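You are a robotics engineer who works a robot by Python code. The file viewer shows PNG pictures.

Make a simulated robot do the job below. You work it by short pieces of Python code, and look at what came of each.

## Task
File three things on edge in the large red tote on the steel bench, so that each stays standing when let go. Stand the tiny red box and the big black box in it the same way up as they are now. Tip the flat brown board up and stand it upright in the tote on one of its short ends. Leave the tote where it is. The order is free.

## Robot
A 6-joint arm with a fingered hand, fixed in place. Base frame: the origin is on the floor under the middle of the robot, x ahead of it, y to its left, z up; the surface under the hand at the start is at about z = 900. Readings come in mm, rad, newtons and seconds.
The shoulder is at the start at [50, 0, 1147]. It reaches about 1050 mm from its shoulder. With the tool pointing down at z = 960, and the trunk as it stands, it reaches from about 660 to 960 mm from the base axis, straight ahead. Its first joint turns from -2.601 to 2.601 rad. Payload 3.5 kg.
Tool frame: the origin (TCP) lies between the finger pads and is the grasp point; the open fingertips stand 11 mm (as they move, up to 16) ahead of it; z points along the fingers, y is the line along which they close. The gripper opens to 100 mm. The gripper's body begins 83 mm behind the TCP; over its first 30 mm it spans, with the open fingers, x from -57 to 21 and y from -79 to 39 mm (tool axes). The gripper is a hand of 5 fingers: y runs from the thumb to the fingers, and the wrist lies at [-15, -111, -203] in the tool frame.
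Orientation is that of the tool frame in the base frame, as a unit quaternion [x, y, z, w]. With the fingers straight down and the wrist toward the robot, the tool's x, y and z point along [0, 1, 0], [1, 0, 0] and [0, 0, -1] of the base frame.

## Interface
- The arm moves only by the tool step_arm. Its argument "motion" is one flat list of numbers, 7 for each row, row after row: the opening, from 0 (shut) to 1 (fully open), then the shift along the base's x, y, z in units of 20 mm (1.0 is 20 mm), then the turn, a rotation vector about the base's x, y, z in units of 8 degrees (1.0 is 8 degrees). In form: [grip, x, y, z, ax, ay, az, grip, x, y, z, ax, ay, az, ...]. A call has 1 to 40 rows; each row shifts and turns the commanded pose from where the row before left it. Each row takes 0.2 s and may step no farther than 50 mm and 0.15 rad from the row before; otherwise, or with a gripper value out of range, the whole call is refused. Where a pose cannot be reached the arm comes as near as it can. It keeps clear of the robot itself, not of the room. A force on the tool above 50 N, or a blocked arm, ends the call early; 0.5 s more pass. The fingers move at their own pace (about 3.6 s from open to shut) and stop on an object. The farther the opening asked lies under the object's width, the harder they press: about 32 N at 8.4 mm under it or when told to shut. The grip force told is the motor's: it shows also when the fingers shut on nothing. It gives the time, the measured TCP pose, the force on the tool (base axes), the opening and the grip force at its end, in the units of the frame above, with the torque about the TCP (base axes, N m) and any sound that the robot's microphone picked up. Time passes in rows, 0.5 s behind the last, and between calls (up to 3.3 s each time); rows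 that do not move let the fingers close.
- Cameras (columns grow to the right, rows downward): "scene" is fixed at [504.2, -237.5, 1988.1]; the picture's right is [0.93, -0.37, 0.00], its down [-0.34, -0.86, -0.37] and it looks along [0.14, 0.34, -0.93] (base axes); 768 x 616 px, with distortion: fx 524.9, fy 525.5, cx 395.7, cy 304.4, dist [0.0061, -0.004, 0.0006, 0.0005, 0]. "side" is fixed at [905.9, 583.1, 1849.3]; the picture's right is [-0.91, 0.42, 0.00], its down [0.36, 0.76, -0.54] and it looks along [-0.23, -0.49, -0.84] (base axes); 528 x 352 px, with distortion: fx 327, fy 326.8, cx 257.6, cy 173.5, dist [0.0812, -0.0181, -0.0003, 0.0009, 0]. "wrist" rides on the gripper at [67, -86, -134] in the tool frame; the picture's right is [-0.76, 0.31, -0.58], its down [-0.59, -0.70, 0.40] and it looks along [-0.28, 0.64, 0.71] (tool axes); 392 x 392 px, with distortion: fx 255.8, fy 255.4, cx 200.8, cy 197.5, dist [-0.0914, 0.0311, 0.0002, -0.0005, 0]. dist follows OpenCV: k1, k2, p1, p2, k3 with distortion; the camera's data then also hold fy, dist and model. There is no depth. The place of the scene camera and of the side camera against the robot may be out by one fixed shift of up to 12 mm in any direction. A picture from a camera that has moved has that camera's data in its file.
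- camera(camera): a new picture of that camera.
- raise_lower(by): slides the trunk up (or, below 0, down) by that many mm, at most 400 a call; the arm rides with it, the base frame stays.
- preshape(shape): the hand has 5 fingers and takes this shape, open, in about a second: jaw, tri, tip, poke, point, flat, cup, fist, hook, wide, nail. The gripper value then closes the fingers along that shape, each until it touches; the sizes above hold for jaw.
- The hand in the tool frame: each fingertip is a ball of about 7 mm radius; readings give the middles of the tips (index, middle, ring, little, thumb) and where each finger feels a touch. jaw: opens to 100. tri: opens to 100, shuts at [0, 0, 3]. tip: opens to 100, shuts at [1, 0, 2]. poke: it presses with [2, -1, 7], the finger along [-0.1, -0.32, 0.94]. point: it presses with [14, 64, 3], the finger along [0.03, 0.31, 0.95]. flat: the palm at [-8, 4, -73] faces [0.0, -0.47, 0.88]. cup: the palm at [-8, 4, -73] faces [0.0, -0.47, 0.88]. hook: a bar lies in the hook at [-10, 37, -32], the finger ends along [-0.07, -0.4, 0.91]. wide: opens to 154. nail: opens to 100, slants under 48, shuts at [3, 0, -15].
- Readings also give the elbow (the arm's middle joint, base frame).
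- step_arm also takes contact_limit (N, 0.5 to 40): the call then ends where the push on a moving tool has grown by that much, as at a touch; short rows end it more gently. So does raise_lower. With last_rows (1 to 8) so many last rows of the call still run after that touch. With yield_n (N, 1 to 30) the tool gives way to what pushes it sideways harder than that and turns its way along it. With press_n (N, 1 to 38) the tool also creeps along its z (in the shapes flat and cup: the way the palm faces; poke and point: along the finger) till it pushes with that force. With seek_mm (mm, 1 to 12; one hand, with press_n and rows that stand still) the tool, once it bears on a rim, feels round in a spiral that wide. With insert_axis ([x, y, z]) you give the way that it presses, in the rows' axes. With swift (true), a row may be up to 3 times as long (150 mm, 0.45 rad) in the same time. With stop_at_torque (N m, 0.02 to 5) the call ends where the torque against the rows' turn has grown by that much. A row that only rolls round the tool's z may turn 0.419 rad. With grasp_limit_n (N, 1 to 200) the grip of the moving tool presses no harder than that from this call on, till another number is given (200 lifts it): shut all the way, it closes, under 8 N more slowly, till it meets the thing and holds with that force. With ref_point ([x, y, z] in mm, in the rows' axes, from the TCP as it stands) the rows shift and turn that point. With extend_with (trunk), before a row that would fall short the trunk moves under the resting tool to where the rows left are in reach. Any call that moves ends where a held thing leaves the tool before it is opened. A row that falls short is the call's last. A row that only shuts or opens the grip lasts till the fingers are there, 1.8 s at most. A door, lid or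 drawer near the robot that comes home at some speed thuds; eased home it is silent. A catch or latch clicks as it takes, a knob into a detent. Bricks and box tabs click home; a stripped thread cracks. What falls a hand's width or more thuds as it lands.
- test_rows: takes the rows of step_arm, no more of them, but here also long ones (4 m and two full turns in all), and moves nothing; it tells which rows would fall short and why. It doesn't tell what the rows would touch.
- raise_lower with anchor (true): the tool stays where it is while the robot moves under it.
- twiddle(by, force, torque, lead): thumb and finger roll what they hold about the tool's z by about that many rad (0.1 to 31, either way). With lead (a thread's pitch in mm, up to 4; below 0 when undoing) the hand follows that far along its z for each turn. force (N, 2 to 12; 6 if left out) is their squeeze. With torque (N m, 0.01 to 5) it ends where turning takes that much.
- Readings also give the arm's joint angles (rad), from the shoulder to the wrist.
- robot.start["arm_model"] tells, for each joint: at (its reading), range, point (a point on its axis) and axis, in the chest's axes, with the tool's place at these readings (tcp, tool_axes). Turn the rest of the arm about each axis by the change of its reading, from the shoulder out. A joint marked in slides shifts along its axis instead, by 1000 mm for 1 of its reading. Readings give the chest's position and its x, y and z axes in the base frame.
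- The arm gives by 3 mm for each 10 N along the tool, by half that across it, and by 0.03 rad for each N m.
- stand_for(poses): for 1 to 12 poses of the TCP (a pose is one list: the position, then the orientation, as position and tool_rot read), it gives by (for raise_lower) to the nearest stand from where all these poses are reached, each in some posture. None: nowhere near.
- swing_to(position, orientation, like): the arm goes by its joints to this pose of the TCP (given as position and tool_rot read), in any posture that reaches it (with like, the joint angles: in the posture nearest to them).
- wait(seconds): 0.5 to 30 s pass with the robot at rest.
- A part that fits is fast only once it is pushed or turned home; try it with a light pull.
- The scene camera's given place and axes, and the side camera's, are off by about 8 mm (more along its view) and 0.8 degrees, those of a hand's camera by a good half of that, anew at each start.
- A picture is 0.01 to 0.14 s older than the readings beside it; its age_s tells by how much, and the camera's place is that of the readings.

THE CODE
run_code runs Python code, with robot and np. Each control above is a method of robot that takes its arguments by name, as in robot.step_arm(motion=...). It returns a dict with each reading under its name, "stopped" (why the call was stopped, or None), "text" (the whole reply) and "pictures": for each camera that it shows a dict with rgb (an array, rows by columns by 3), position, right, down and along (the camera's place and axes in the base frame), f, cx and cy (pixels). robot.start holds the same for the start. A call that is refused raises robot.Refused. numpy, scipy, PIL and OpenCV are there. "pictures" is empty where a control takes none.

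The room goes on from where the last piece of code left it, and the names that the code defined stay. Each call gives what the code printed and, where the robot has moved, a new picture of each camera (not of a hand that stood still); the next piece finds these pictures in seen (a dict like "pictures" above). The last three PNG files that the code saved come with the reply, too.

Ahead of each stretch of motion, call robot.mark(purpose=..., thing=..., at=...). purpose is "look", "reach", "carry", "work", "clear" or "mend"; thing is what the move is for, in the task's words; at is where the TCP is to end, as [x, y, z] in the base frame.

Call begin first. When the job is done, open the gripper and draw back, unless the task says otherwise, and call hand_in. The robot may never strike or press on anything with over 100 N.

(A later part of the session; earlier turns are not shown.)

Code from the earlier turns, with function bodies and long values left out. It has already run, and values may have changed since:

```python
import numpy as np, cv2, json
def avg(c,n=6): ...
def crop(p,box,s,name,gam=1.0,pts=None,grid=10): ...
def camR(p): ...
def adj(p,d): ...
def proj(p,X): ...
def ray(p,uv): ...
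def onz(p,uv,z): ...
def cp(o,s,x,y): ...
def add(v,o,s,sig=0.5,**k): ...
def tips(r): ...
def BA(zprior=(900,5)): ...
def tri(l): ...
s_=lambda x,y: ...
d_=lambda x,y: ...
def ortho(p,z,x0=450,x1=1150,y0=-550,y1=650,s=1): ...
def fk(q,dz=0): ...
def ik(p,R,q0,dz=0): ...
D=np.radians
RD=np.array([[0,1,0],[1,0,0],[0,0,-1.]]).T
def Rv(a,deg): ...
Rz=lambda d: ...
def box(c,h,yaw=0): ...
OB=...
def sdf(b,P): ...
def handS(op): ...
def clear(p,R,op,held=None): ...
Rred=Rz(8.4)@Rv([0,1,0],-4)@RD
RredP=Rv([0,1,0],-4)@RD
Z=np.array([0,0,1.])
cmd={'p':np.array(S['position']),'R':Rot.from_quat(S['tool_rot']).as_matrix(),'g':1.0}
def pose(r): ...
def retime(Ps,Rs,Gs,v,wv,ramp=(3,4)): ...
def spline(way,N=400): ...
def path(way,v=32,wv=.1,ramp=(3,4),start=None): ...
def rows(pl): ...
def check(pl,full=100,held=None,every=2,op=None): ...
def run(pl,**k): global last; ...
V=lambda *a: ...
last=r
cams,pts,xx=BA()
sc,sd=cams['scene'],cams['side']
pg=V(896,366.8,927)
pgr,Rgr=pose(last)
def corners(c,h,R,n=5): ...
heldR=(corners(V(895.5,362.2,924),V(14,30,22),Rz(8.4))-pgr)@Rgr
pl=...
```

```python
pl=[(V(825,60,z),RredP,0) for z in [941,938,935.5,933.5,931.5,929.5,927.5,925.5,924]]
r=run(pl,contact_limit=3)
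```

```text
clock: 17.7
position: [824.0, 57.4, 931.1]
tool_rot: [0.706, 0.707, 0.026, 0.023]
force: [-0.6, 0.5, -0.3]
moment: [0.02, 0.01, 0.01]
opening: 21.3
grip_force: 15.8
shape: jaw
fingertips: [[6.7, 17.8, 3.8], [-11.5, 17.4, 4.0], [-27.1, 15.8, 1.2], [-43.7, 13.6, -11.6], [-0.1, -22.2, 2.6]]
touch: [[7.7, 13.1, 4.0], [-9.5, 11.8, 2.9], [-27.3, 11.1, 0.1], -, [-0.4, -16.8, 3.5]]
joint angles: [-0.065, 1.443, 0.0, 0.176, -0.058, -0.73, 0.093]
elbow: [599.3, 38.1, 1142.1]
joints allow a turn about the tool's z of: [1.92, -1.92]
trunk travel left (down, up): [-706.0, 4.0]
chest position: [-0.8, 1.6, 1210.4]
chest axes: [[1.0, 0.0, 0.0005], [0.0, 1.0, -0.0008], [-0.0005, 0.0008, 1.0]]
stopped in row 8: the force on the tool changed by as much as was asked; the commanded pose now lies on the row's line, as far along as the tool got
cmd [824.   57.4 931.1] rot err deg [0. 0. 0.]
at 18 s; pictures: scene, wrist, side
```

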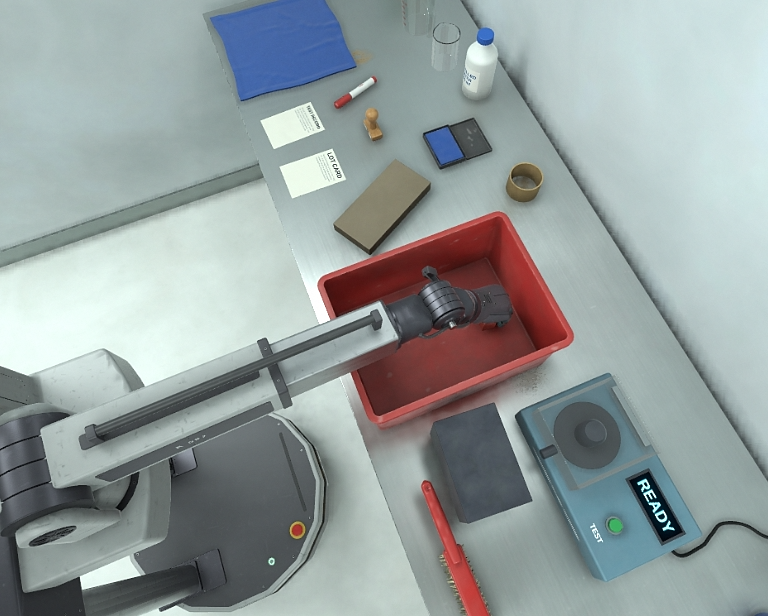

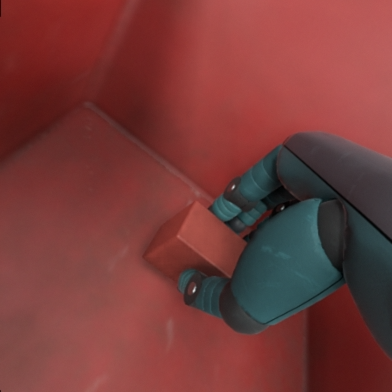

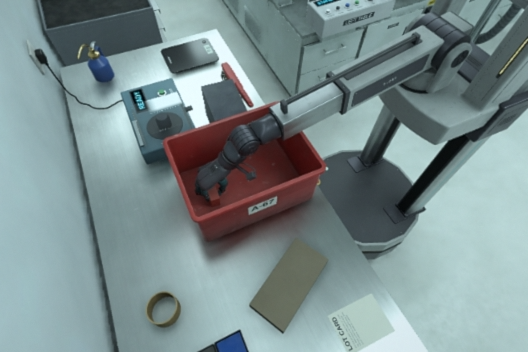

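```python
A2={c:avg(c,4) for c in ['scene','side']}
crop(A2['scene'],(325,150,445,262),8,'a.png')
crop(A2['side'],(235,228,340,340),8,'b.png')
```

```text
at 18 s; pictures: a.png, b.png
```

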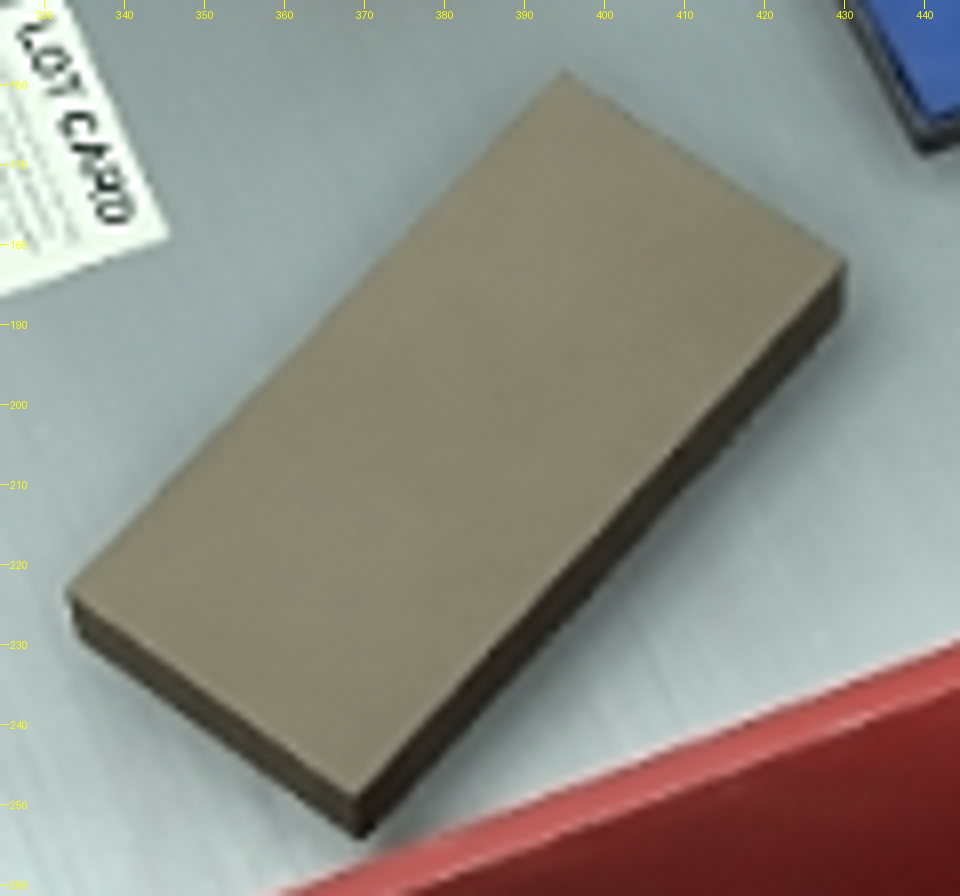

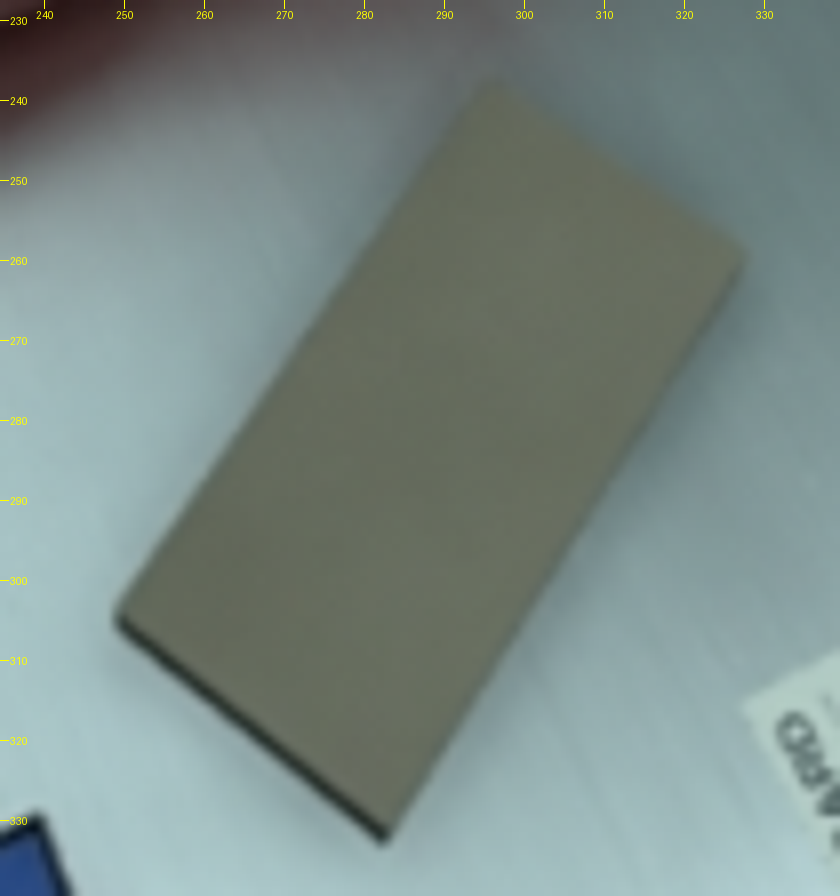

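```python
Bn={}
for n,a,b in [('B1',(564,68),(387,828)),('B2',(850,260),(114,606)),('B3',(64,590),(750,252)),('B4',(358,793),(490,75))]:
    Bn[n],e=tri([(sc,cp((325,150),8,*a)),(sd,cp((235,228),8,*b))]);print(n,Bn[n],e,onz(sc,cp((325,150),8,*a),930.3))
Bc=np.mean(list(Bn.values()),0);d=Bn['B1']+Bn['B2']-Bn['B3']-Bn['B4'];yb=np.degrees(np.arctan2(d[1],d[0]));print(Bc,yb,np.linalg.norm(d)/2,np.linalg.norm(Bn['B1']+Bn['B3']-Bn['B2']-Bn['B4'])/2)
u=V(np.cos(D(yb)),np.sin(D(yb)),0);w=np.cross(Z,u)
th=20
Rb=Rv(w,-th)@Rz(yb-90)@RD
cmd['p']=V(825,60,929.5);cmd['R']=RredP
ph=Bc-45*u;ph[2]=1010
pl1=[(cmd['p'],RredP,.5)]+path([(V(825,60,1060),RredP,.52),(V(815,80,1150),RredP,.6)],v=30,ramp=(3,1),start=(cmd['p'],RredP,.5))
pl2=path([(V(770,230,1190),Rz(-25)@RD,.9),(V(ph[0],ph[1],1140),Rb,1),(ph,Rb,1)],v=32,ramp=(1,4),start=pl1[-1])
pl=[(cmd['p'],RredP,.5)]+path([(V(825,60,1020),RredP,.52),(V(820,60,1165),RredP,.6),(V(ph[0]+20,ph[1]-15,1165),Rz(10)@Rb,1),(ph,Rb,1)],v=32,wv=.12,start=(cmd['p'],RredP,.5))
check(pl)
```

```text
B1 [797.22 497.44 932.91] [np.float64(0.1), np.float64(0.1)] [797.63 499.44 930.3 ]
B2 [848.91 402.1  931.24] [np.float64(0.1), np.float64(0.1)] [849.5  402.54 930.3 ]
B3 [595.75 388.99 929.93] [np.float64(0.0), np.float64(0.0)] [595.66 388.81 930.3 ]
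B4 [648.92 293.51 933.21] [np.float64(0.3), np.float64(0.2)] [649.81 294.69 930.3 ]
[722.7  395.51 931.82] 28.3974582400395 228.19221923758192 108.86452560855584
0 [825.  60. 930.] [-0.07  1.44  0.18 -0.07 -0.72  0.1 ]  [(24, 'left', 'hand3'), (24, 'near', 'boom')]
2 [825.  60. 952.] [-0.07  1.47  0.17 -0.07 -0.76  0.1 ]  [(26, 'left', 'hand3'), (30, 'far', 'hand18')]
4 [ 825.   60. 1006.] [-0.07  1.55  0.17 -0.06 -0.84  0.09]  [(30, 'far', 'hand18'), (59, 'left', 'hand3')]
6 [ 823.   60. 1067.] [-0.07  1.65  0.17 -0.06 -0.93  0.09]  [(30, 'far', 'hand18'), (97, 'right', 'hand23')]
8 [ 817.   70. 1125.] [-0.09  1.74  0.17 -0.08 -1.02  0.14]  [(53, 'far', 'hand17'), (110, 'left', 'hand14')]
10 [ 798.  118. 1155.] [-0.18  1.78  0.16 -0.2  -1.08  0.4 ]  [(81, 'left', 'hand26'), (87, 'far', 'hand17')]
12 [ 775.  174. 1164.] [-0.29  1.8   0.15 -0.34 -1.14  0.71]  [(67, 'left', 'hand26'), (109, 'far', 'hand17')]
14 [ 753.  231. 1164.] [-0.41  1.79  0.15 -0.47 -1.21  1.02]  [(71, 'left', 'hand17'), (126, 'far', 'hand14')]
16 [ 731.  286. 1152.] [-0.52  1.77  0.16 -0.57 -1.3   1.32]  [(64, 'left', 'hand20'), (148, 'far', 'hand14')]
18 [ 709.  332. 1119.] [-0.61  1.72  0.17 -0.65 -1.37  1.6 ]  [(67, 'left', 'hand23'), (173, 'far', 'hand14')]
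20 [ 693.  362. 1069.] [-0.68  1.64  0.18 -0.69 -1.41  1.82]  [(73, 'left', 'hand24'), (163, 'near', 'hand25')]
22 [ 686.  372. 1028.] [-0.7   1.57  0.18 -0.71 -1.41  1.93]  [(82, 'left', 'hand24'), (152, 'left', 'boom')]
24 [ 683.  374. 1010.] [-0.71  1.55  0.19 -0.71 -1.41  1.97]  [(85, 'left', 'hand24'), (146, 'left', 'boom')]
at 18 s; pictures: none, as the robot has not moved
```

```python
p0=cmd['p']
pl=[(p0,RredP,.5)]+path([(V(825,60,1060),RredP,.52),(V(815,75,1135),RredP,.6)],v=32,ramp=(3,1),start=(p0,RredP,.5))
robot.mark(purpose='clear',thing='tiny red box',at=[815,75,1135])
r=run(pl)
robot.mark(purpose='reach',thing='flat brown board',at=[float(ph[0]),float(ph[1]),918])
pl=path([(V(790,140,1165),Rz(-14)@Rv([0,1,0],-6)@RD,.85),(V(ph[0]+15,ph[1]-25,1165),Rz(10)@Rb,1),(ph,Rb,1)],v=32,wv=.12,ramp=(1,4))
check(pl,every=3)
r=run(pl)
r=robot.preshape(shape='wide');last=r;print(r['text'])
```

```text
clock: 22.0
position: [814.4, 74.1, 1136.8]
tool_rot: [0.707, 0.706, 0.026, 0.024]
force: [0.7, 0.0, -0.5]
moment: [0.0, 0.01, 0.0]
opening: 59.4
grip_force: 0.0
shape: jaw
fingertips: [[6.7, 37.0, 4.7], [-11.3, 37.1, 4.1], [-28.2, 36.6, 0.1], [-43.2, 37.9, -14.2], [0.1, -38.8, 2.8]]
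joint angles: [-0.089, 1.758, 0.0, 0.173, -0.063, -1.044, 0.101]
elbow: [594.4, 51.8, 1314.1]
joints allow a turn about the tool's z of: [1.92, -1.222]
trunk travel left (down, up): [-706.0, 4.0]
chest position: [-0.7, 1.6, 1210.4]
chest axes: [[1.0, 0.0, 0.0004], [0.0, 1.0, -0.0008], [-0.0004, 0.0008, 1.0]]
cmd [ 815.   75. 1135.] rot err deg [ 0.16 -0.05 -0.08]
0 [ 810.   88. 1141.] [-0.13  1.76  0.17 -0.13 -1.05  0.2 ]  [(69, 'far', 'hand17'), (99, 'left', 'hand26')]
3 [ 775.  172. 1161.] [-0.31  1.79  0.16 -0.41 -1.16  0.71]  [(63, 'left', 'hand26'), (105, 'far', 'hand17')]
6 [ 738.  258. 1164.] [-0.48  1.79  0.16 -0.56 -1.29  1.18]  [(73, 'left', 'hand20'), (139, 'far', 'hand14')]
9 [ 705.  332. 1123.] [-0.62  1.72  0.17 -0.65 -1.39  1.61]  [(68, 'left', 'hand23'), (172, 'near', 'hand11')]
12 [ 687.  367. 1046.] [-0.69  1.6   0.18 -0.7  -1.41  1.88]  [(77, 'left', 'hand24'), (155, 'near', 'hand25')]
15 [ 683.  374. 1010.] [-0.71  1.55  0.19 -0.71 -1.41  1.97]  [(85, 'left', 'hand24'), (146, 'left', 'boom')]
clock: 25.8
position: [682.7, 373.6, 1011.2]
tool_rot: [0.955, 0.243, 0.166, -0.043]
force: [0.0, -0.1, -0.5]
moment: [-0.01, 0.0, -0.03]
opening: 99.7
grip_force: 0.0
shape: jaw
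fingertips: [[6.2, 54.4, 0.1], [-11.1, 55.5, 3.2], [-26.9, 56.8, -0.5], [-42.5, 52.7, -20.8], [-0.7, -58.4, 3.2]]
joint angles: [-0.703, 1.552, 0.0, 0.185, -0.709, -1.414, 1.96]
elbow: [477.9, 366.6, 1199.1]
joints allow a turn about the tool's z of: [1.222, -4.538]
trunk travel left (down, up): [-706.0, 4.0]
chest position: [-0.6, 2.0, 1210.6]
chest axes: [[1.0, 0.0, 0.0007], [0.0, 1.0, -0.0016], [-0.0007, 0.0016, 1.0]]
cmd [ 683.11  374.11 1010.  ] rot err deg [-0.05  0.27  0.17]
clock: 26.7
position: [682.8, 373.5, 1011.4]
tool_rot: [0.955, 0.243, 0.166, -0.043]
force: [0.4, -0.5, 0.4]
moment: [0.01, 0.0, 0.04]
opening: 152.0
grip_force: 0.2
shape: wide
fingertips: [[6.0, 82.2, -19.3], [-11.5, 80.4, -14.1], [-27.0, 83.6, -18.4], [-46.8, 74.2, -40.5], [-0.9, -85.2, -13.0]]
joint angles: [-0.703, 1.552, 0.0, 0.185, -0.709, -1.414, 1.958]
elbow: [477.9, 366.6, 1199.1]
trunk travel left (down, up): [-706.0, 4.0]
chest position: [-0.6, 2.0, 1210.6]
chest axes: [[1.0, 0.0, 0.0007], [0.0, 1.0, -0.0016], [-0.0007, 0.0016, 1.0]]
at 27 s; pictures: scene, wrist, side
```

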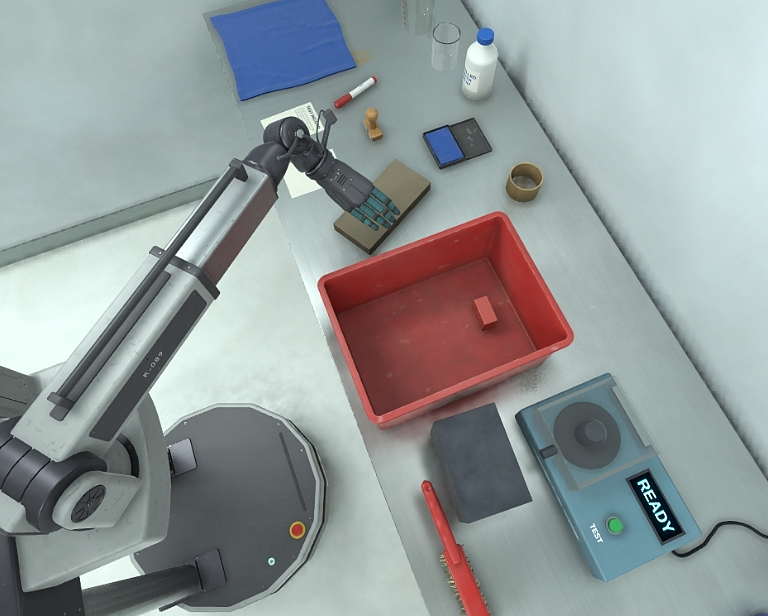

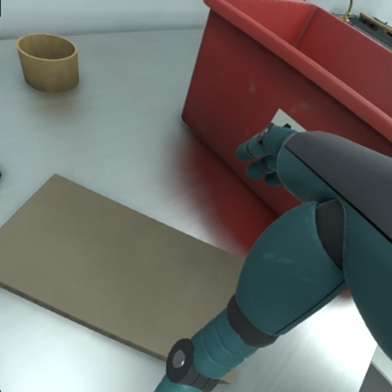

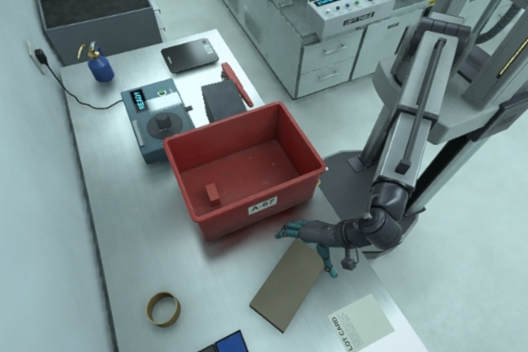

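```python
A3={c:avg(c,3) for c in ['wrist']}
w3=adj(A3['wrist'],xx[12:18])
Bc=V(723,396,916)
def boardC(c,R): return np.array([c+R@V(a*114.7,b*54.5,k*14) for k in(1,-1) for a,b in[(1,1),(1,-1),(-1,1),(-1,-1)]])
crop(A3['wrist'],(0,100,300,392),4,'a.png',pts=proj(w3,np.r_[boardC(Bc,Rz(yb)),tips(last)]),grid=20)
```

```text
at 27 s; pictures: a.png
```

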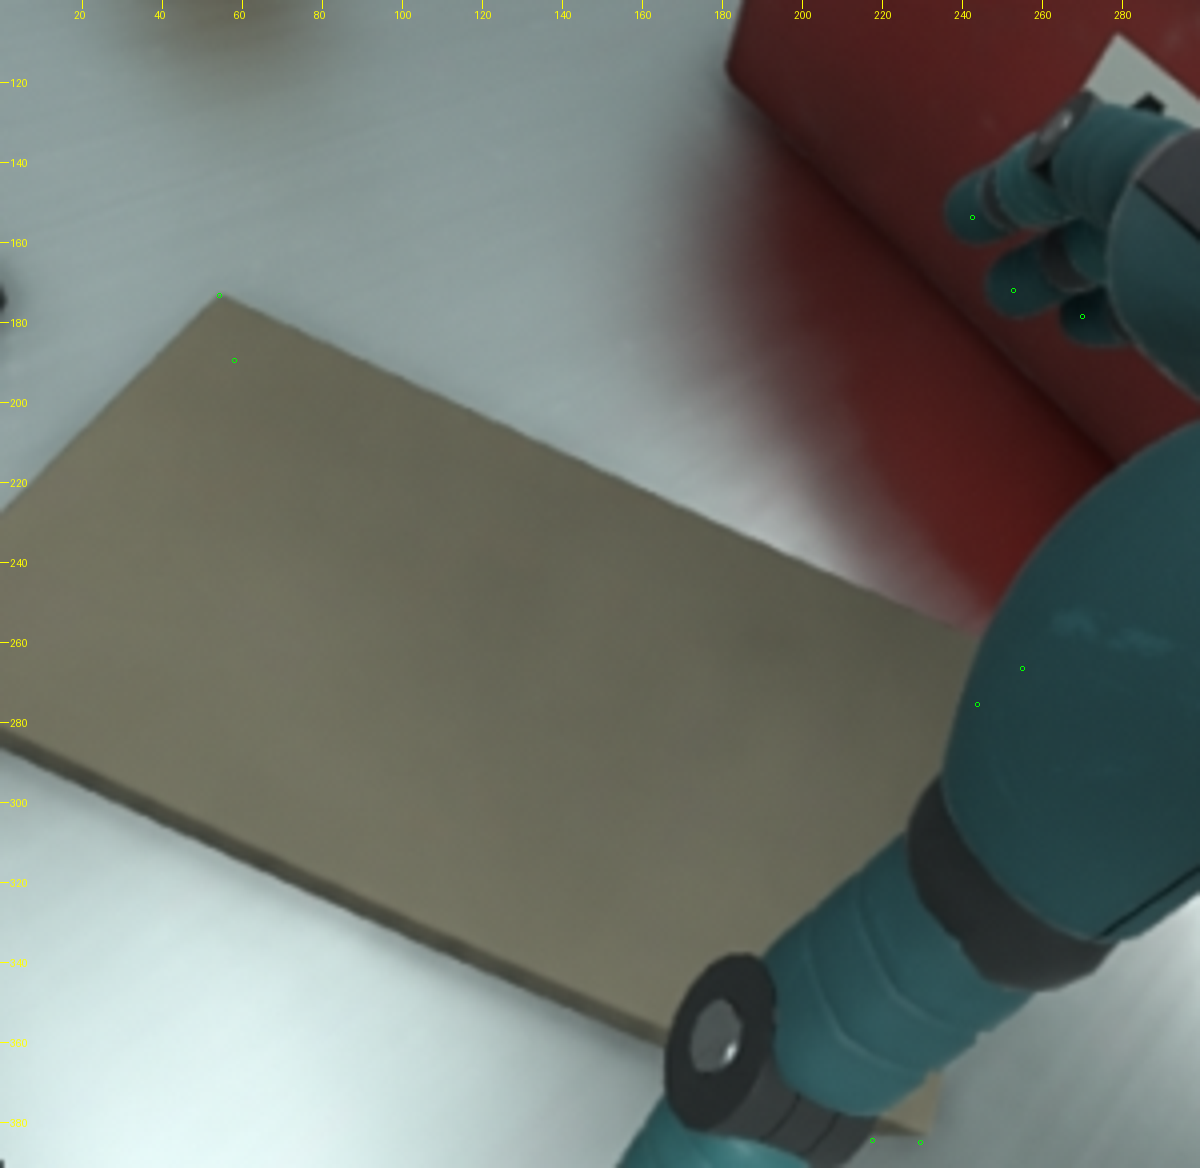

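```python
Bc=V(722.5,395,916)
pg=Bc-39*u+V(.4,.5,0)-1.0*w;pg[2]=924
robot.mark(purpose='reach',thing='flat brown board',at=[float(pg[0]),float(pg[1]),916])
cmd['g']=1.
pl=path([(V(pg[0],pg[1],960),Rb,.84),(pg,Rb,.80)],v=18,ramp=(2,3))
r=run(pl)
T=tips(r);print(np.c_[(T-Bc)@u,(T-Bc)@w,T[:,2]])
```

```text
clock: 28.8
position: [687.7, 374.4, 926.0]
tool_rot: [0.955, 0.243, 0.166, -0.043]
force: [-0.6, 0.4, -0.1]
moment: [0.03, -0.02, 0.0]
opening: 124.3
grip_force: 0.0
shape: wide
fingertips: [[6.7, 66.7, -6.7], [-10.9, 67.9, -3.4], [-26.7, 69.9, -7.2], [-44.2, 65.1, -29.5], [0.0, -69.7, -2.6]]
joint angles: [-0.7, 1.426, 0.0, 0.197, -0.726, -1.316, 2.042]
elbow: [484.9, 370.4, 1131.4]
joints allow a turn about the tool's z of: [1.222, -1.396]
trunk travel left (down, up): [-706.0, 4.0]
chest position: [-0.6, 2.0, 1210.6]
chest axes: [[1.0, 0.0, 0.0007], [0.0, 1.0, -0.0016], [-0.0007, 0.0016, 1.0]]
cmd [689.07 376.07 924.  ] rot err deg [-0.05  0.27  0.17]
[[-36.17 -68.27 934.47]
 [-51.62 -69.5  925.42]
 [-67.77 -71.55 923.66]
 [-91.78 -66.84 938.74]
 [-41.49  68.12 928.55]]
at 29 s; pictures: scene, wrist, side
```

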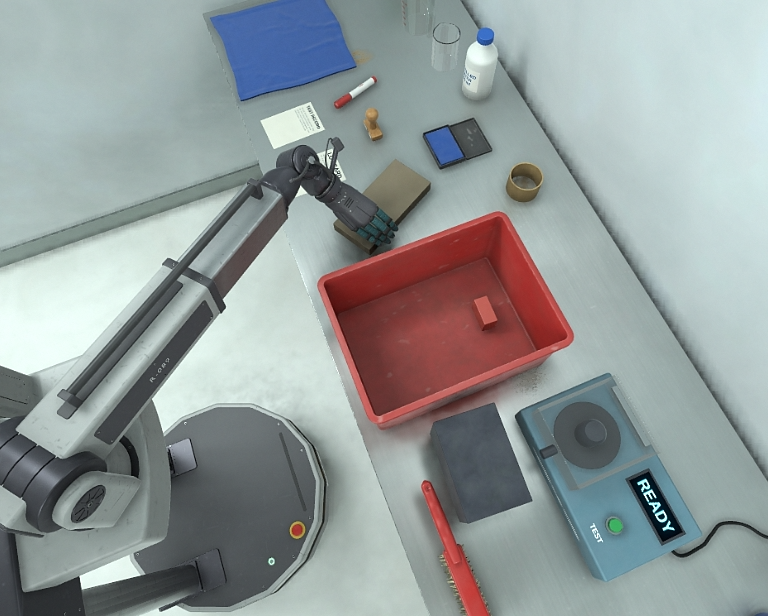

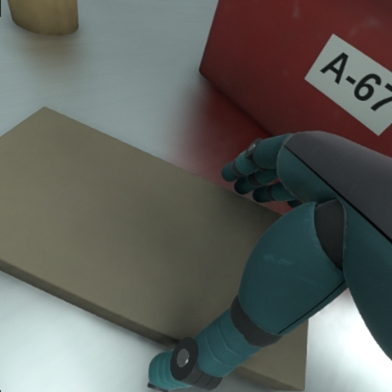

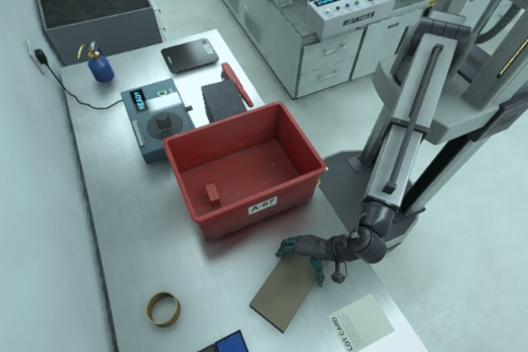

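```python
pl=[(V(pg[0],pg[1],z),Rb,.80) for z in (920,916.5,914)]
r=run(pl,contact_limit=4)
if not r['stopped']:
    r=run([(cmd['p'],Rb,0.)]*3,grasp_limit_n=200)
T=tips(r);print(np.c_[(T-Bc)@u,(T-Bc)@w,T[:,2]])
```

```text
clock: 29.7
position: [688.5, 374.0, 916.9]
tool_rot: [0.955, 0.243, 0.166, -0.043]
force: [-0.5, 0.0, 0.6]
moment: [0.04, 0.01, -0.03]
opening: 123.2
grip_force: 0.1
shape: wide
fingertips: [[6.2, 67.1, -6.9], [-12.0, 69.0, -3.5], [-26.7, 69.9, -7.2], [-44.2, 65.1, -29.5], [-1.8, -69.4, -3.2]]
joint angles: [-0.698, 1.41, 0.0, 0.199, -0.728, -1.304, 2.051]
elbow: [488.4, 366.8, 1119.3]
joints allow a turn about the tool's z of: [1.222, -1.396]
trunk travel left (down, up): [-706.0, 4.0]
chest position: [-0.5, 2.0, 1210.6]
chest axes: [[1.0, 0.0, 0.0007], [0.0, 1.0, -0.0016], [-0.0007, 0.0016, 1.0]]
cmd [689.07 376.07 914.  ] rot err deg [-0.05  0.27  0.17]
clock: 31.4
position: [686.5, 374.9, 916.9]
tool_rot: [0.954, 0.242, 0.17, -0.042]
force: [0.1, -1.9, 2.7]
mean force: [0.07, -1.31, 1.79]
moment: [-0.13, -0.03, 0.03]
opening: 108.7
grip_force: 11.1
shape: wide
fingertips: [[6.4, 60.0, -1.5], [-11.0, 57.7, 2.3], [-27.2, 69.9, -7.2], [-43.7, 62.8, -28.1], [-0.4, -64.2, -0.6]]
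touch: [[6.3, 51.9, -11.8], [-10.8, 51.5, -14.5], -, -, [0.1, -58.4, -5.7]]
joint angles: [-0.7, 1.408, 0.0, 0.197, -0.735, -1.3, 2.058]
elbow: [485.1, 370.1, 1117.7]
joints allow a turn about the tool's z of: [1.222, -1.396]
trunk travel left (down, up): [-706.0, 4.0]
chest position: [-0.7, 1.7, 1210.7]
chest axes: [[1.0, 0.0, 0.0009], [0.0, 1.0, -0.0013], [-0.0009, 0.0013, 1.0]]
cmd [689.07 376.07 914.  ] rot err deg [-0.02 -0.21  0.05]
[[-35.69 -60.55 920.64]
 [-50.71 -58.28 911.07]
 [-69.18 -70.49 914.43]
 [-91.88 -63.38 928.34]
 [-41.86  63.64 917.19]]
at 31 s; pictures: scene, wrist, side
```

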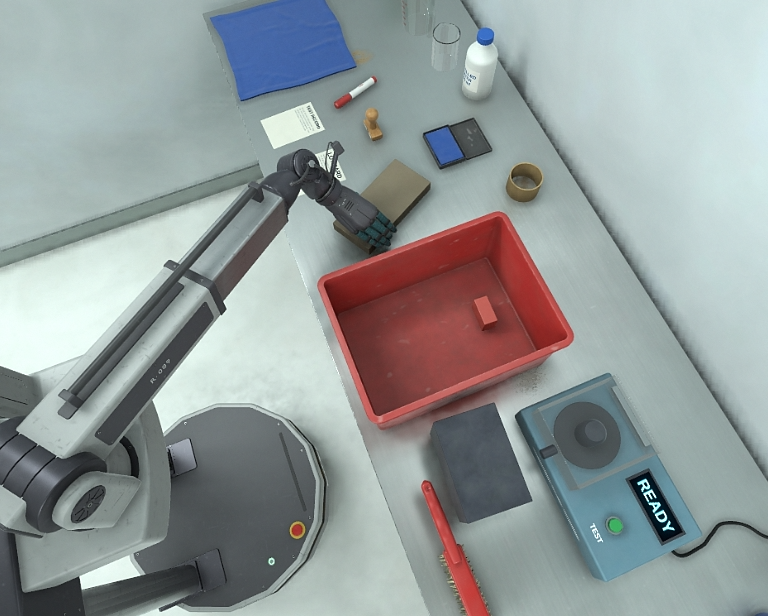

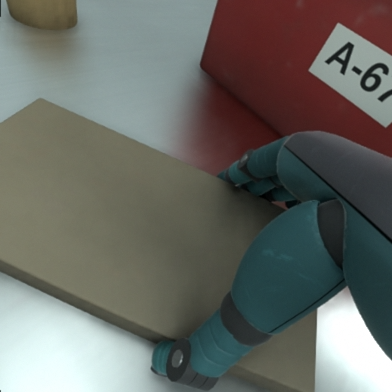

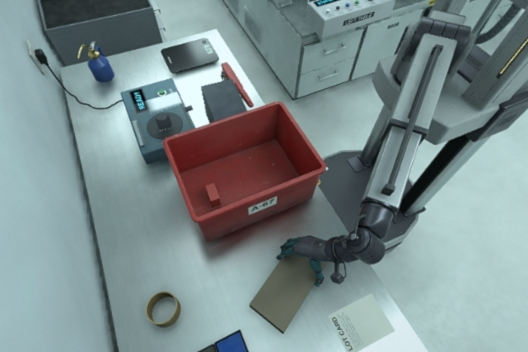

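```python
r=robot.wait(seconds=0.8);last=r;print(r['text'])
A4={c:avg(c,3) for c in ['wrist','scene','side']}
crop(A4['wrist'],(130,130,340,392),4,'a.png',gam=.7)
crop(A4['scene'],(325,190,415,265),10,'b.png',gam=.7)
crop(A4['side'],(260,220,345,300),10,'c.png',gam=.7)
```

```text
clock: 32.2
position: [686.4, 375.0, 917.1]
tool_rot: [0.954, 0.244, 0.171, -0.042]
force: [0.6, -1.7, 4.2]
mean force: [0.3, -1.82, 3.06]
moment: [-0.15, -0.08, 0.03]
opening: 108.4
grip_force: 17.0
shape: wide
fingertips: [[6.4, 59.2, -3.1], [-10.1, 57.0, 3.3], [-27.2, 69.9, -7.2], [-42.9, 61.9, -26.4], [-0.4, -64.2, -0.6]]
touch: [[6.7, 51.3, -11.1], [-10.8, 51.2, -14.6], -, -, [0.5, -58.5, -4.0]]
joint angles: [-0.7, 1.41, 0.0, 0.197, -0.735, -1.299, 2.056]
elbow: [485.1, 370.1, 1117.7]
trunk travel left (down, up): [-706.0, 4.0]
chest position: [-0.8, 1.7, 1210.7]
chest axes: [[1.0, 0.0, 0.0009], [0.0, 1.0, -0.0013], [-0.0009, 0.0013, 1.0]]
at 32 s; pictures: scene, wrist, side, a.png, b.png, c.png
```

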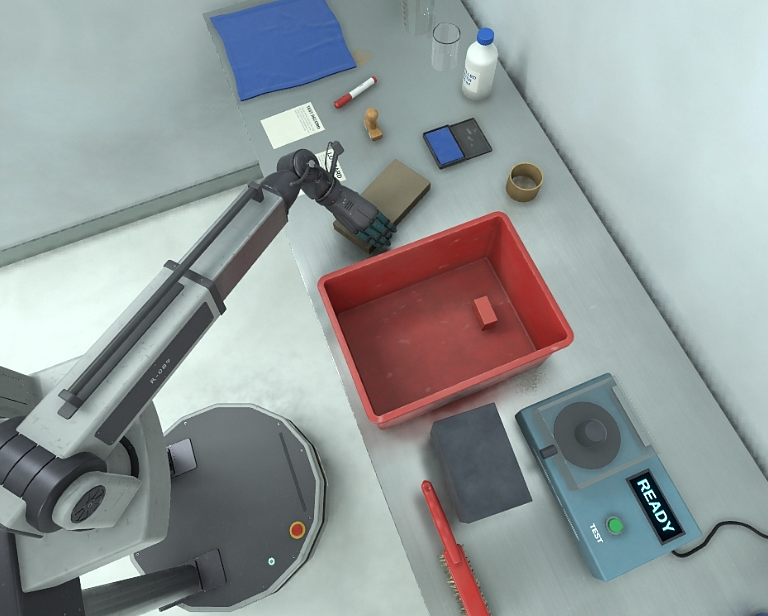

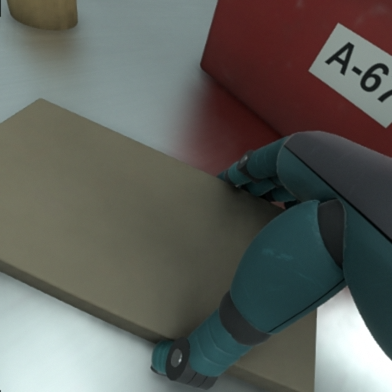

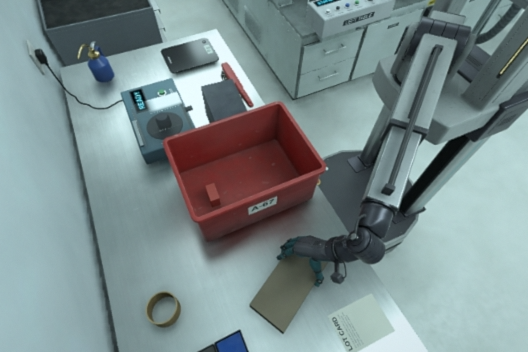

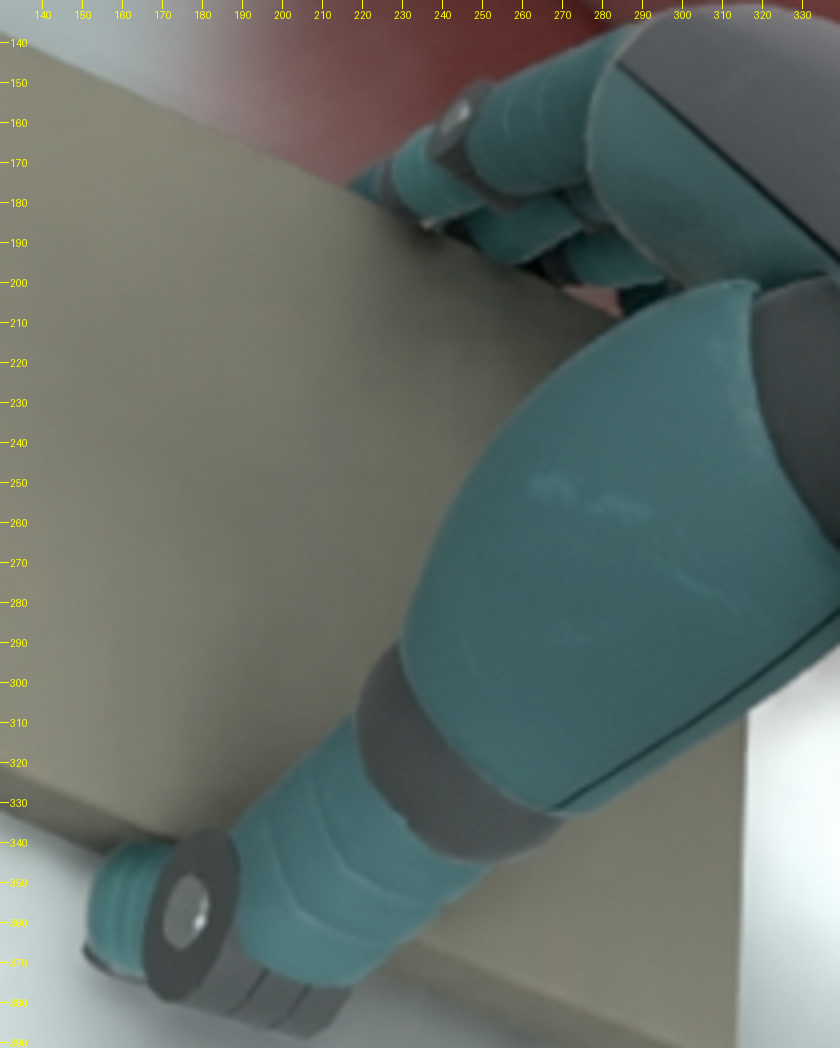

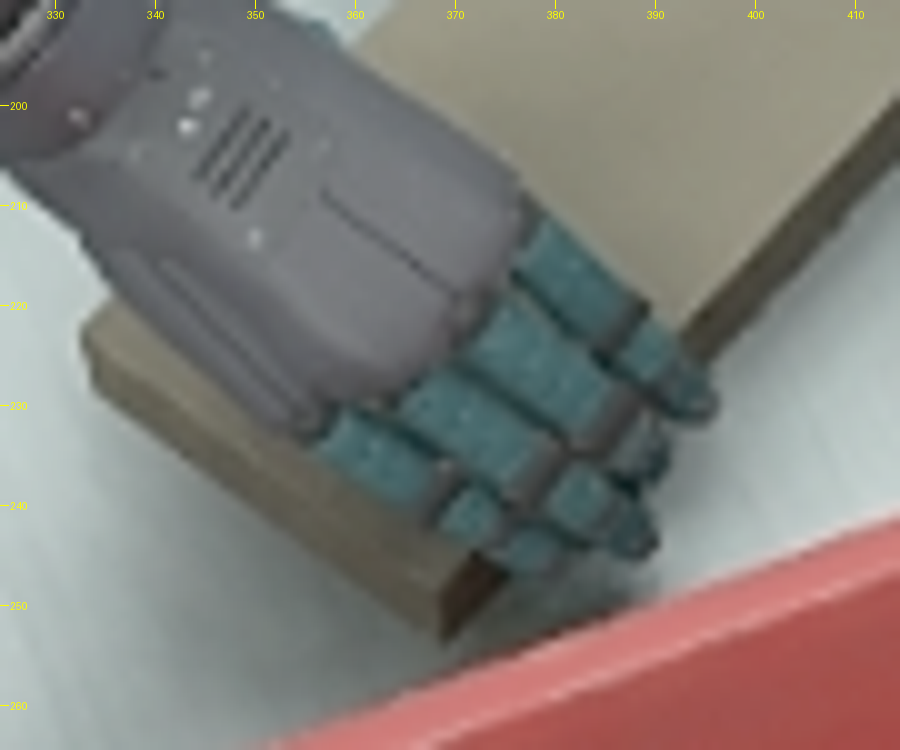

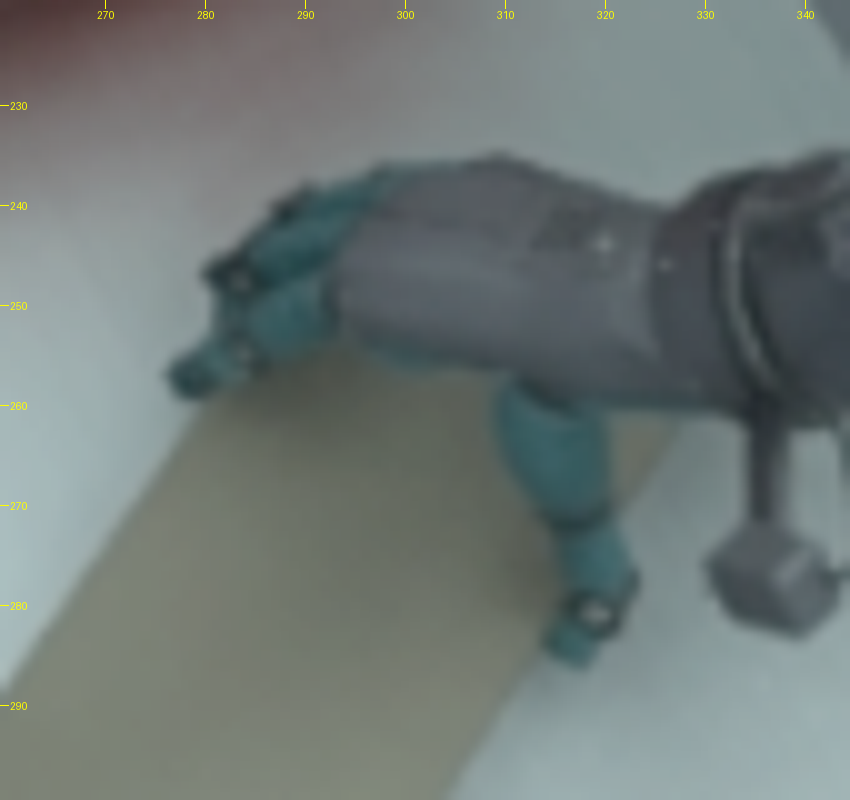

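```python
r=robot.wait(seconds=1.0);last=r;print(r['text'])
```

```text
clock: 33.2
position: [686.3, 375.1, 917.1]
tool_rot: [0.954, 0.244, 0.17, -0.044]
force: [0.2, -1.5, 3.4]
mean force: [0.56, -1.63, 3.12]
moment: [-0.1, -0.01, 0.15]
opening: 106.3
grip_force: 25.5
shape: wide
fingertips: [[5.8, 58.2, -2.0], [-10.1, 57.0, 3.3], [-26.6, 64.8, -4.0], [-43.1, 60.7, -26.0], [-0.4, -62.7, -0.2]]
touch: [[6.6, 50.9, -10.6], [-11.3, 51.6, -14.2], [-29.3, 50.8, -23.8], [-45.0, 50.6, -29.9], [0.8, -59.6, -2.2]]
joint angles: [-0.7, 1.41, 0.0, 0.197, -0.731, -1.297, 2.053]
elbow: [485.2, 366.7, 1116.6]
trunk travel left (down, up): [-706.0, 4.0]
chest position: [-0.8, 1.7, 1210.7]
chest axes: [[1.0, 0.0, 0.0009], [0.0, 1.0, -0.0013], [-0.0009, 0.0013, 1.0]]
at 33 s; pictures: scene, wrist, side
```

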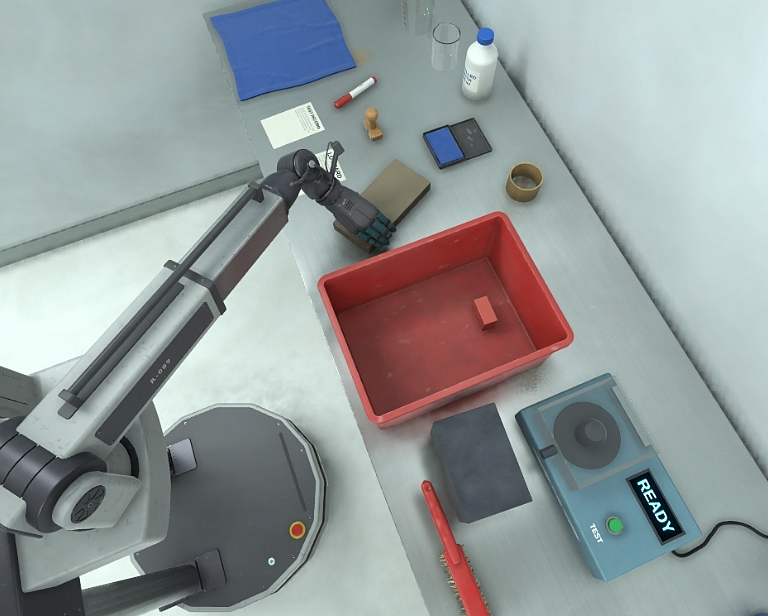

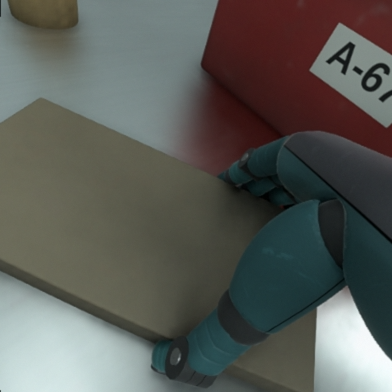

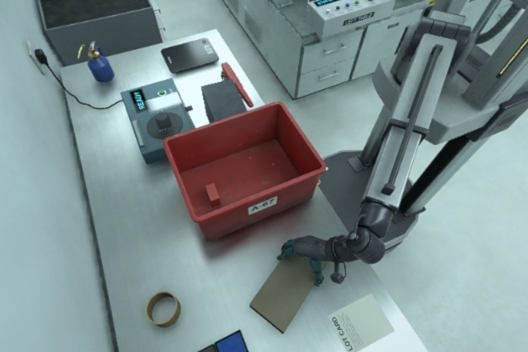

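```python
A5={c:avg(c,3) for c in ['wrist']}
pgb,Rgb=pose(last)
B_t=(Rgb.T@(Bc-pgb),Rgb.T@Rz(yb))
heldB=(corners(Bc,V(114.7,54.5,14),Rz(yb),7)-pgb)@Rgb
piv=Bc+114.7*u;piv[2]=901.5
p0=cmd['p'].copy()
def RB(al,ps): return Rz(ps)@Rv(w,al)@Rb
def pv(al): return p0+(Rv(w,al)-np.eye(3))@(pgb-piv)
print(pv(10),pv(20),pv(28))
psF=90-yb
plA=path([(pv(12),RB(12,0),0),(pv(24)+V(0,0,2),RB(24,0),0),(pv(32)+V(-8,-4,14),RB(32,3),0)],v=14,wv=.07,ramp=(2,2))
check(plA,held=heldB,op=110,every=1)
print([round((p+heldB@R.T)[:,2].min()+3,1) for p,R,g in plA])
plB=path([(V(706,384,1110),RB(62,22),0),(V(715,340,1290),RB(90,50),0),(V(790,-45,1290),RB(90,psF),0),(V(790,-45,1180),RB(90,psF),0),(V(790,-45,1085),RB(90,psF),0)],v=26,wv=.09,ramp=(4,5),start=plA[-1])
check(plB,held=heldB,op=110)
```

```text
[693.54 378.49 940.85] [702.04 383.08 966.42] [711.57 388.24 985.42]
0 [690. 376. 917.] [-0.7   1.41  0.21 -0.72 -1.32  2.04]  [(82, 'stamp', 'held'), (83, 'left', 'hand24')]
1 [691. 377. 924.] [-0.7   1.43  0.21 -0.71 -1.36  2.  ]  [(81, 'stamp', 'held'), (84, 'left', 'hand24')]
2 [693. 378. 933.] [-0.7   1.45  0.22 -0.68 -1.42  1.94]  [(80, 'stamp', 'held'), (86, 'left', 'hand24')]
3 [695. 379. 943.] [-0.69  1.47  0.24 -0.67 -1.48  1.88]  [(79, 'stamp', 'held'), (89, 'left', 'hand24')]
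4 [698. 381. 953.] [-0.69  1.49  0.25 -0.65 -1.55  1.83]  [(78, 'stamp', 'held'), (91, 'left', 'hand24')]
5 [701. 382. 962.] [-0.68  1.51  0.27 -0.64 -1.61  1.78]  [(78, 'stamp', 'held'), (94, 'left', 'hand24')]
6 [704. 384. 972.] [-0.68  1.52  0.28 -0.63 -1.66  1.73]  [(77, 'stamp', 'held'), (97, 'left', 'hand24')]
7 [706. 385. 984.] [-0.68  1.54  0.3  -0.63 -1.72  1.67]  [(76, 'stamp', 'held'), (100, 'left', 'hand24')]
8 [708. 386. 996.] [-0.67  1.55  0.31 -0.63 -1.77  1.61]  [(75, 'stamp', 'held'), (102, 'left', 'hand24')]
9 [ 709.  387. 1004.] [-0.67  1.56  0.31 -0.63 -1.8   1.57]  [(74, 'stamp', 'held'), (104, 'left', 'hand24')]
10 [ 709.  387. 1008.] [-0.67  1.57  0.32 -0.64 -1.81  1.55]  [(74, 'stamp', 'held'), (105, 'left', 'hand24')]
[np.float64(901.2), np.float64(901.1), np.float64(901.0), np.float64(901.1), np.float64(901.4), np.float64(901.8), np.float64(903.2), np.float64(906.1), np.float64(910.1), np.float64(913.4), np.float64(915.1)]
0 [ 709.  387. 1011.] [-0.67  1.57  0.32 -0.64 -1.82  1.53]  [(74, 'stamp', 'held'), (105, 'left', 'hand24')]
2 [ 709.  387. 1027.] [-0.68  1.59  0.33 -0.67 -1.86  1.43]  [(75, 'stamp', 'held'), (104, 'left', 'held')]
3 [ 708.  386. 1039.] [-0.68  1.6   0.34 -0.7  -1.9   1.36] LIMIT [(76, 'stamp', 'held'), (104, 'left', 'held')]
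4 [ 708.  385. 1055.] [-0.68  1.61  0.34 -0.73 -1.93  1.26] LIMIT [(80, 'stamp', 'held'), (105, 'left', 'held')]
5 [ 708.  383. 1071.] [-0.69  1.62  0.35 -0.78 -1.97  1.16] LIMIT [(85, 'stamp', 'held'), (111, 'left', 'held')]
6 [ 708.  382. 1088.] [-0.69  1.63  0.36 -0.82 -1.99  1.06] LIMIT [(92, 'stamp', 'held'), (116, 'left', 'hand20')]
7 [ 708.  379. 1106.] [-0.7   1.64  0.36 -0.87 -2.02  0.96] LIMIT [(103, 'stamp', 'held'), (122, 'left', 'hand20')]
8 [ 708.  377. 1125.] [-0.71  1.65  0.37 -0.93 -2.03  0.85] LIMIT [(115, 'stamp', 'held'), (130, 'left', 'hand20')]
9 [ 708.  374. 1144.] [-0.71  1.67  0.37 -0.99 -2.04  0.75] LIMIT [(130, 'stamp', 'held'), (139, 'left', 'hand17')]
10 [ 709.  370. 1165.] [-0.72  1.68  0.37 -1.05 -2.03  0.64] LIMIT [(146, 'left', 'held'), (148, 'stamp', 'held')]
11 [ 710.  365. 1187.] [-0.72  1.69  0.37 -1.11 -2.02  0.53] LIMIT [(147, 'left', 'held'), (163, 'left', 'hand17')]
12 [ 711.  359. 1210.] [-0.73  1.71  0.36 -1.17 -2.    0.43] LIMIT [(145, 'left', 'held'), (177, 'left', 'hand14')]
13 [ 714.  347. 1232.] [-0.73  1.73  0.35 -1.22 -1.96  0.33] LIMIT [(133, 'left', 'held'), (185, 'far', 'held')]
14 [ 717.  328. 1250.] [-0.72  1.74  0.34 -1.26 -1.92  0.24] LIMIT [(113, 'left', 'held'), (169, 'far', 'held')]
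16 [ 726.  283. 1273.] [-0.68  1.76  0.31 -1.3  -1.82  0.13]  [(72, 'left', 'held'), (139, 'far', 'held')]
18 [ 736.  233. 1284.] [-0.62  1.78  0.28 -1.31 -1.73  0.05]  [(48, 'left', 'held'), (120, 'far', 'held')]
20 [ 746.  182. 1289.] [-0.56  1.79  0.26 -1.3  -1.64  0.  ]  [(51, 'left', 'held'), (110, 'far', 'held')]
22 [ 756.  131. 1290.] [-0.49  1.8   0.23 -1.28 -1.55 -0.03]  [(63, 'left', 'held'), (102, 'far', 'held')]
24 [ 766.   80. 1288.] [-0.42  1.8   0.21 -1.26 -1.45 -0.06]  [(93, 'far', 'held'), (101, 'left', 'held')]
26 [ 775.   30. 1282.] [-0.34  1.8   0.2  -1.23 -1.36 -0.09]  [(81, 'far', 'held'), (110, 'right', 'held')]
28 [ 785.  -19. 1268.] [-0.26  1.78  0.18 -1.2  -1.26 -0.11]  [(61, 'right', 'held'), (66, 'far', 'held')]
30 [ 790.  -45. 1228.] [-0.22  1.72  0.17 -1.2  -1.19 -0.08]  [(27, 'right', 'held'), (54, 'far', 'held')]
32 [ 790.  -45. 1176.] [-0.22  1.65  0.17 -1.23 -1.16  0.01]  [(27, 'right', 'held'), (54, 'far', 'held')]
34 [ 790.  -45. 1128.] [-0.22  1.57  0.16 -1.26 -1.13  0.08]  [(27, 'right', 'held'), (41, 'left', 'hand3')]
36 [ 790.  -45. 1098.] [-0.22  1.52  0.17 -1.29 -1.12  0.13]  [(27, 'right', 'held'), (35, 'left', 'hand3')]
38 [ 790.  -45. 1085.] [-0.22  1.5   0.17 -1.29 -1.12  0.15]  [(27, 'right', 'held'), (29, 'right', 'hand17')]
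at 33 s; pictures: none, as the robot has not moved
```

```python
plA=path([(pv(12),RB(12,0),0),(pv(24)+V(0,0,2),RB(24,0),0),(pv(31)+V(-12,-8,14),RB(31,4),0)],v=14,wv=.07,ramp=(2,2))
plB=path([(V(692,365,1100),RB(48,28),0),(V(695,325,1290),RB(80,55),0),(V(790,-45,1290),RB(90,psF),0),(V(790,-45,1180),RB(90,psF),0),(V(790,-45,1085),RB(90,psF),0)],v=26,wv=.09,ramp=(4,5),start=plA[-1])
check(plB[:26],held=heldB,op=110,every=3)
print(robot.test_rows(motion=rows(plA))['text'])
robot.mark(purpose='carry',thing='flat brown board',at=[790,-45,1058])
r=run(plA)
```

```text
0 [ 703.  382. 1009.] [-0.67  1.57  0.31 -0.64 -1.79  1.52]  [(77, 'stamp', 'held'), (98, 'left', 'held')]
3 [ 700.  376. 1040.] [-0.68  1.6   0.3  -0.7  -1.81  1.34]  [(78, 'stamp', 'held'), (92, 'left', 'held')]
6 [ 696.  365. 1095.] [-0.69  1.66  0.3  -0.8  -1.85  1.04]  [(100, 'stamp', 'held'), (103, 'left', 'held')]
9 [ 693.  353. 1157.] [-0.71  1.71  0.3  -0.92 -1.86  0.73]  [(133, 'left', 'hand17'), (136, 'left', 'held')]
12 [ 695.  333. 1225.] [-0.72  1.77  0.3  -1.07 -1.84  0.43]  [(146, 'left', 'held'), (176, 'left', 'hand17')]
15 [ 709.  274. 1270.] [-0.67  1.81  0.27 -1.17 -1.75  0.18]  [(89, 'left', 'held'), (158, 'far', 'held')]
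18 [ 727.  201. 1287.] [-0.59  1.83  0.24 -1.2  -1.63  0.05]  [(48, 'left', 'held'), (126, 'far', 'held')]
21 [ 746.  126. 1290.] [-0.48  1.83  0.21 -1.2  -1.51 -0.02]  [(61, 'left', 'held'), (110, 'far', 'held')]
24 [ 765.   52. 1286.] [-0.37  1.82  0.19 -1.19 -1.39 -0.08]  [(92, 'far', 'held'), (121, 'left', 'held')]
25 [ 772.   27. 1282.] [-0.33  1.81  0.19 -1.19 -1.34 -0.1 ]  [(85, 'far', 'held'), (112, 'right', 'held')]
every row is in reach
fingertips at the last pose, as now bent (base frame): [[739.0, 336.0, 1009.0], [724.0, 327.0, 1007.0], [716.0, 313.0, 1017.0], [704.0, 310.0, 1042.0], [669.0, 435.0, 1009.0]]
clock: 35.6
position: [703.4, 380.1, 1008.5]
tool_rot: [0.956, 0.276, -0.092, 0.029]
force: [-0.4, 0.2, -3.4]
moment: [-0.09, 0.12, 0.0]
opening: 103.0
grip_force: 32.2
shape: wide
fingertips: [[7.0, 58.0, -1.6], [-10.5, 56.5, 4.0], [-25.8, 62.7, -3.6], [-41.4, 59.6, -25.0], [-0.3, -61.9, 1.3]]
touch: [[6.8, 51.5, -10.5], [-11.0, 52.6, -13.5], [-27.5, 52.5, -22.9], [-44.5, 50.9, -28.7], [-0.3, -58.0, -7.8]]
joint angles: [-0.67, 1.571, 0.0, 0.304, -0.641, -1.789, 1.541]
elbow: [587.0, 424.5, 1210.1]
joints allow a turn about the tool's z of: [0.175, -2.618]
trunk travel left (down, up): [-706.0, 4.0]
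chest position: [0.8, 2.4, 1209.9]
chest axes: [[1.0, 0.0, 0.0002], [0.0, 1.0, -0.0018], [-0.0002, 0.0018, 1.0]]
cmd [ 703.74  382.49 1006.12] rot err deg [-0.26 -0.08 -0.16]
at 36 s; pictures: scene, wrist, side
```

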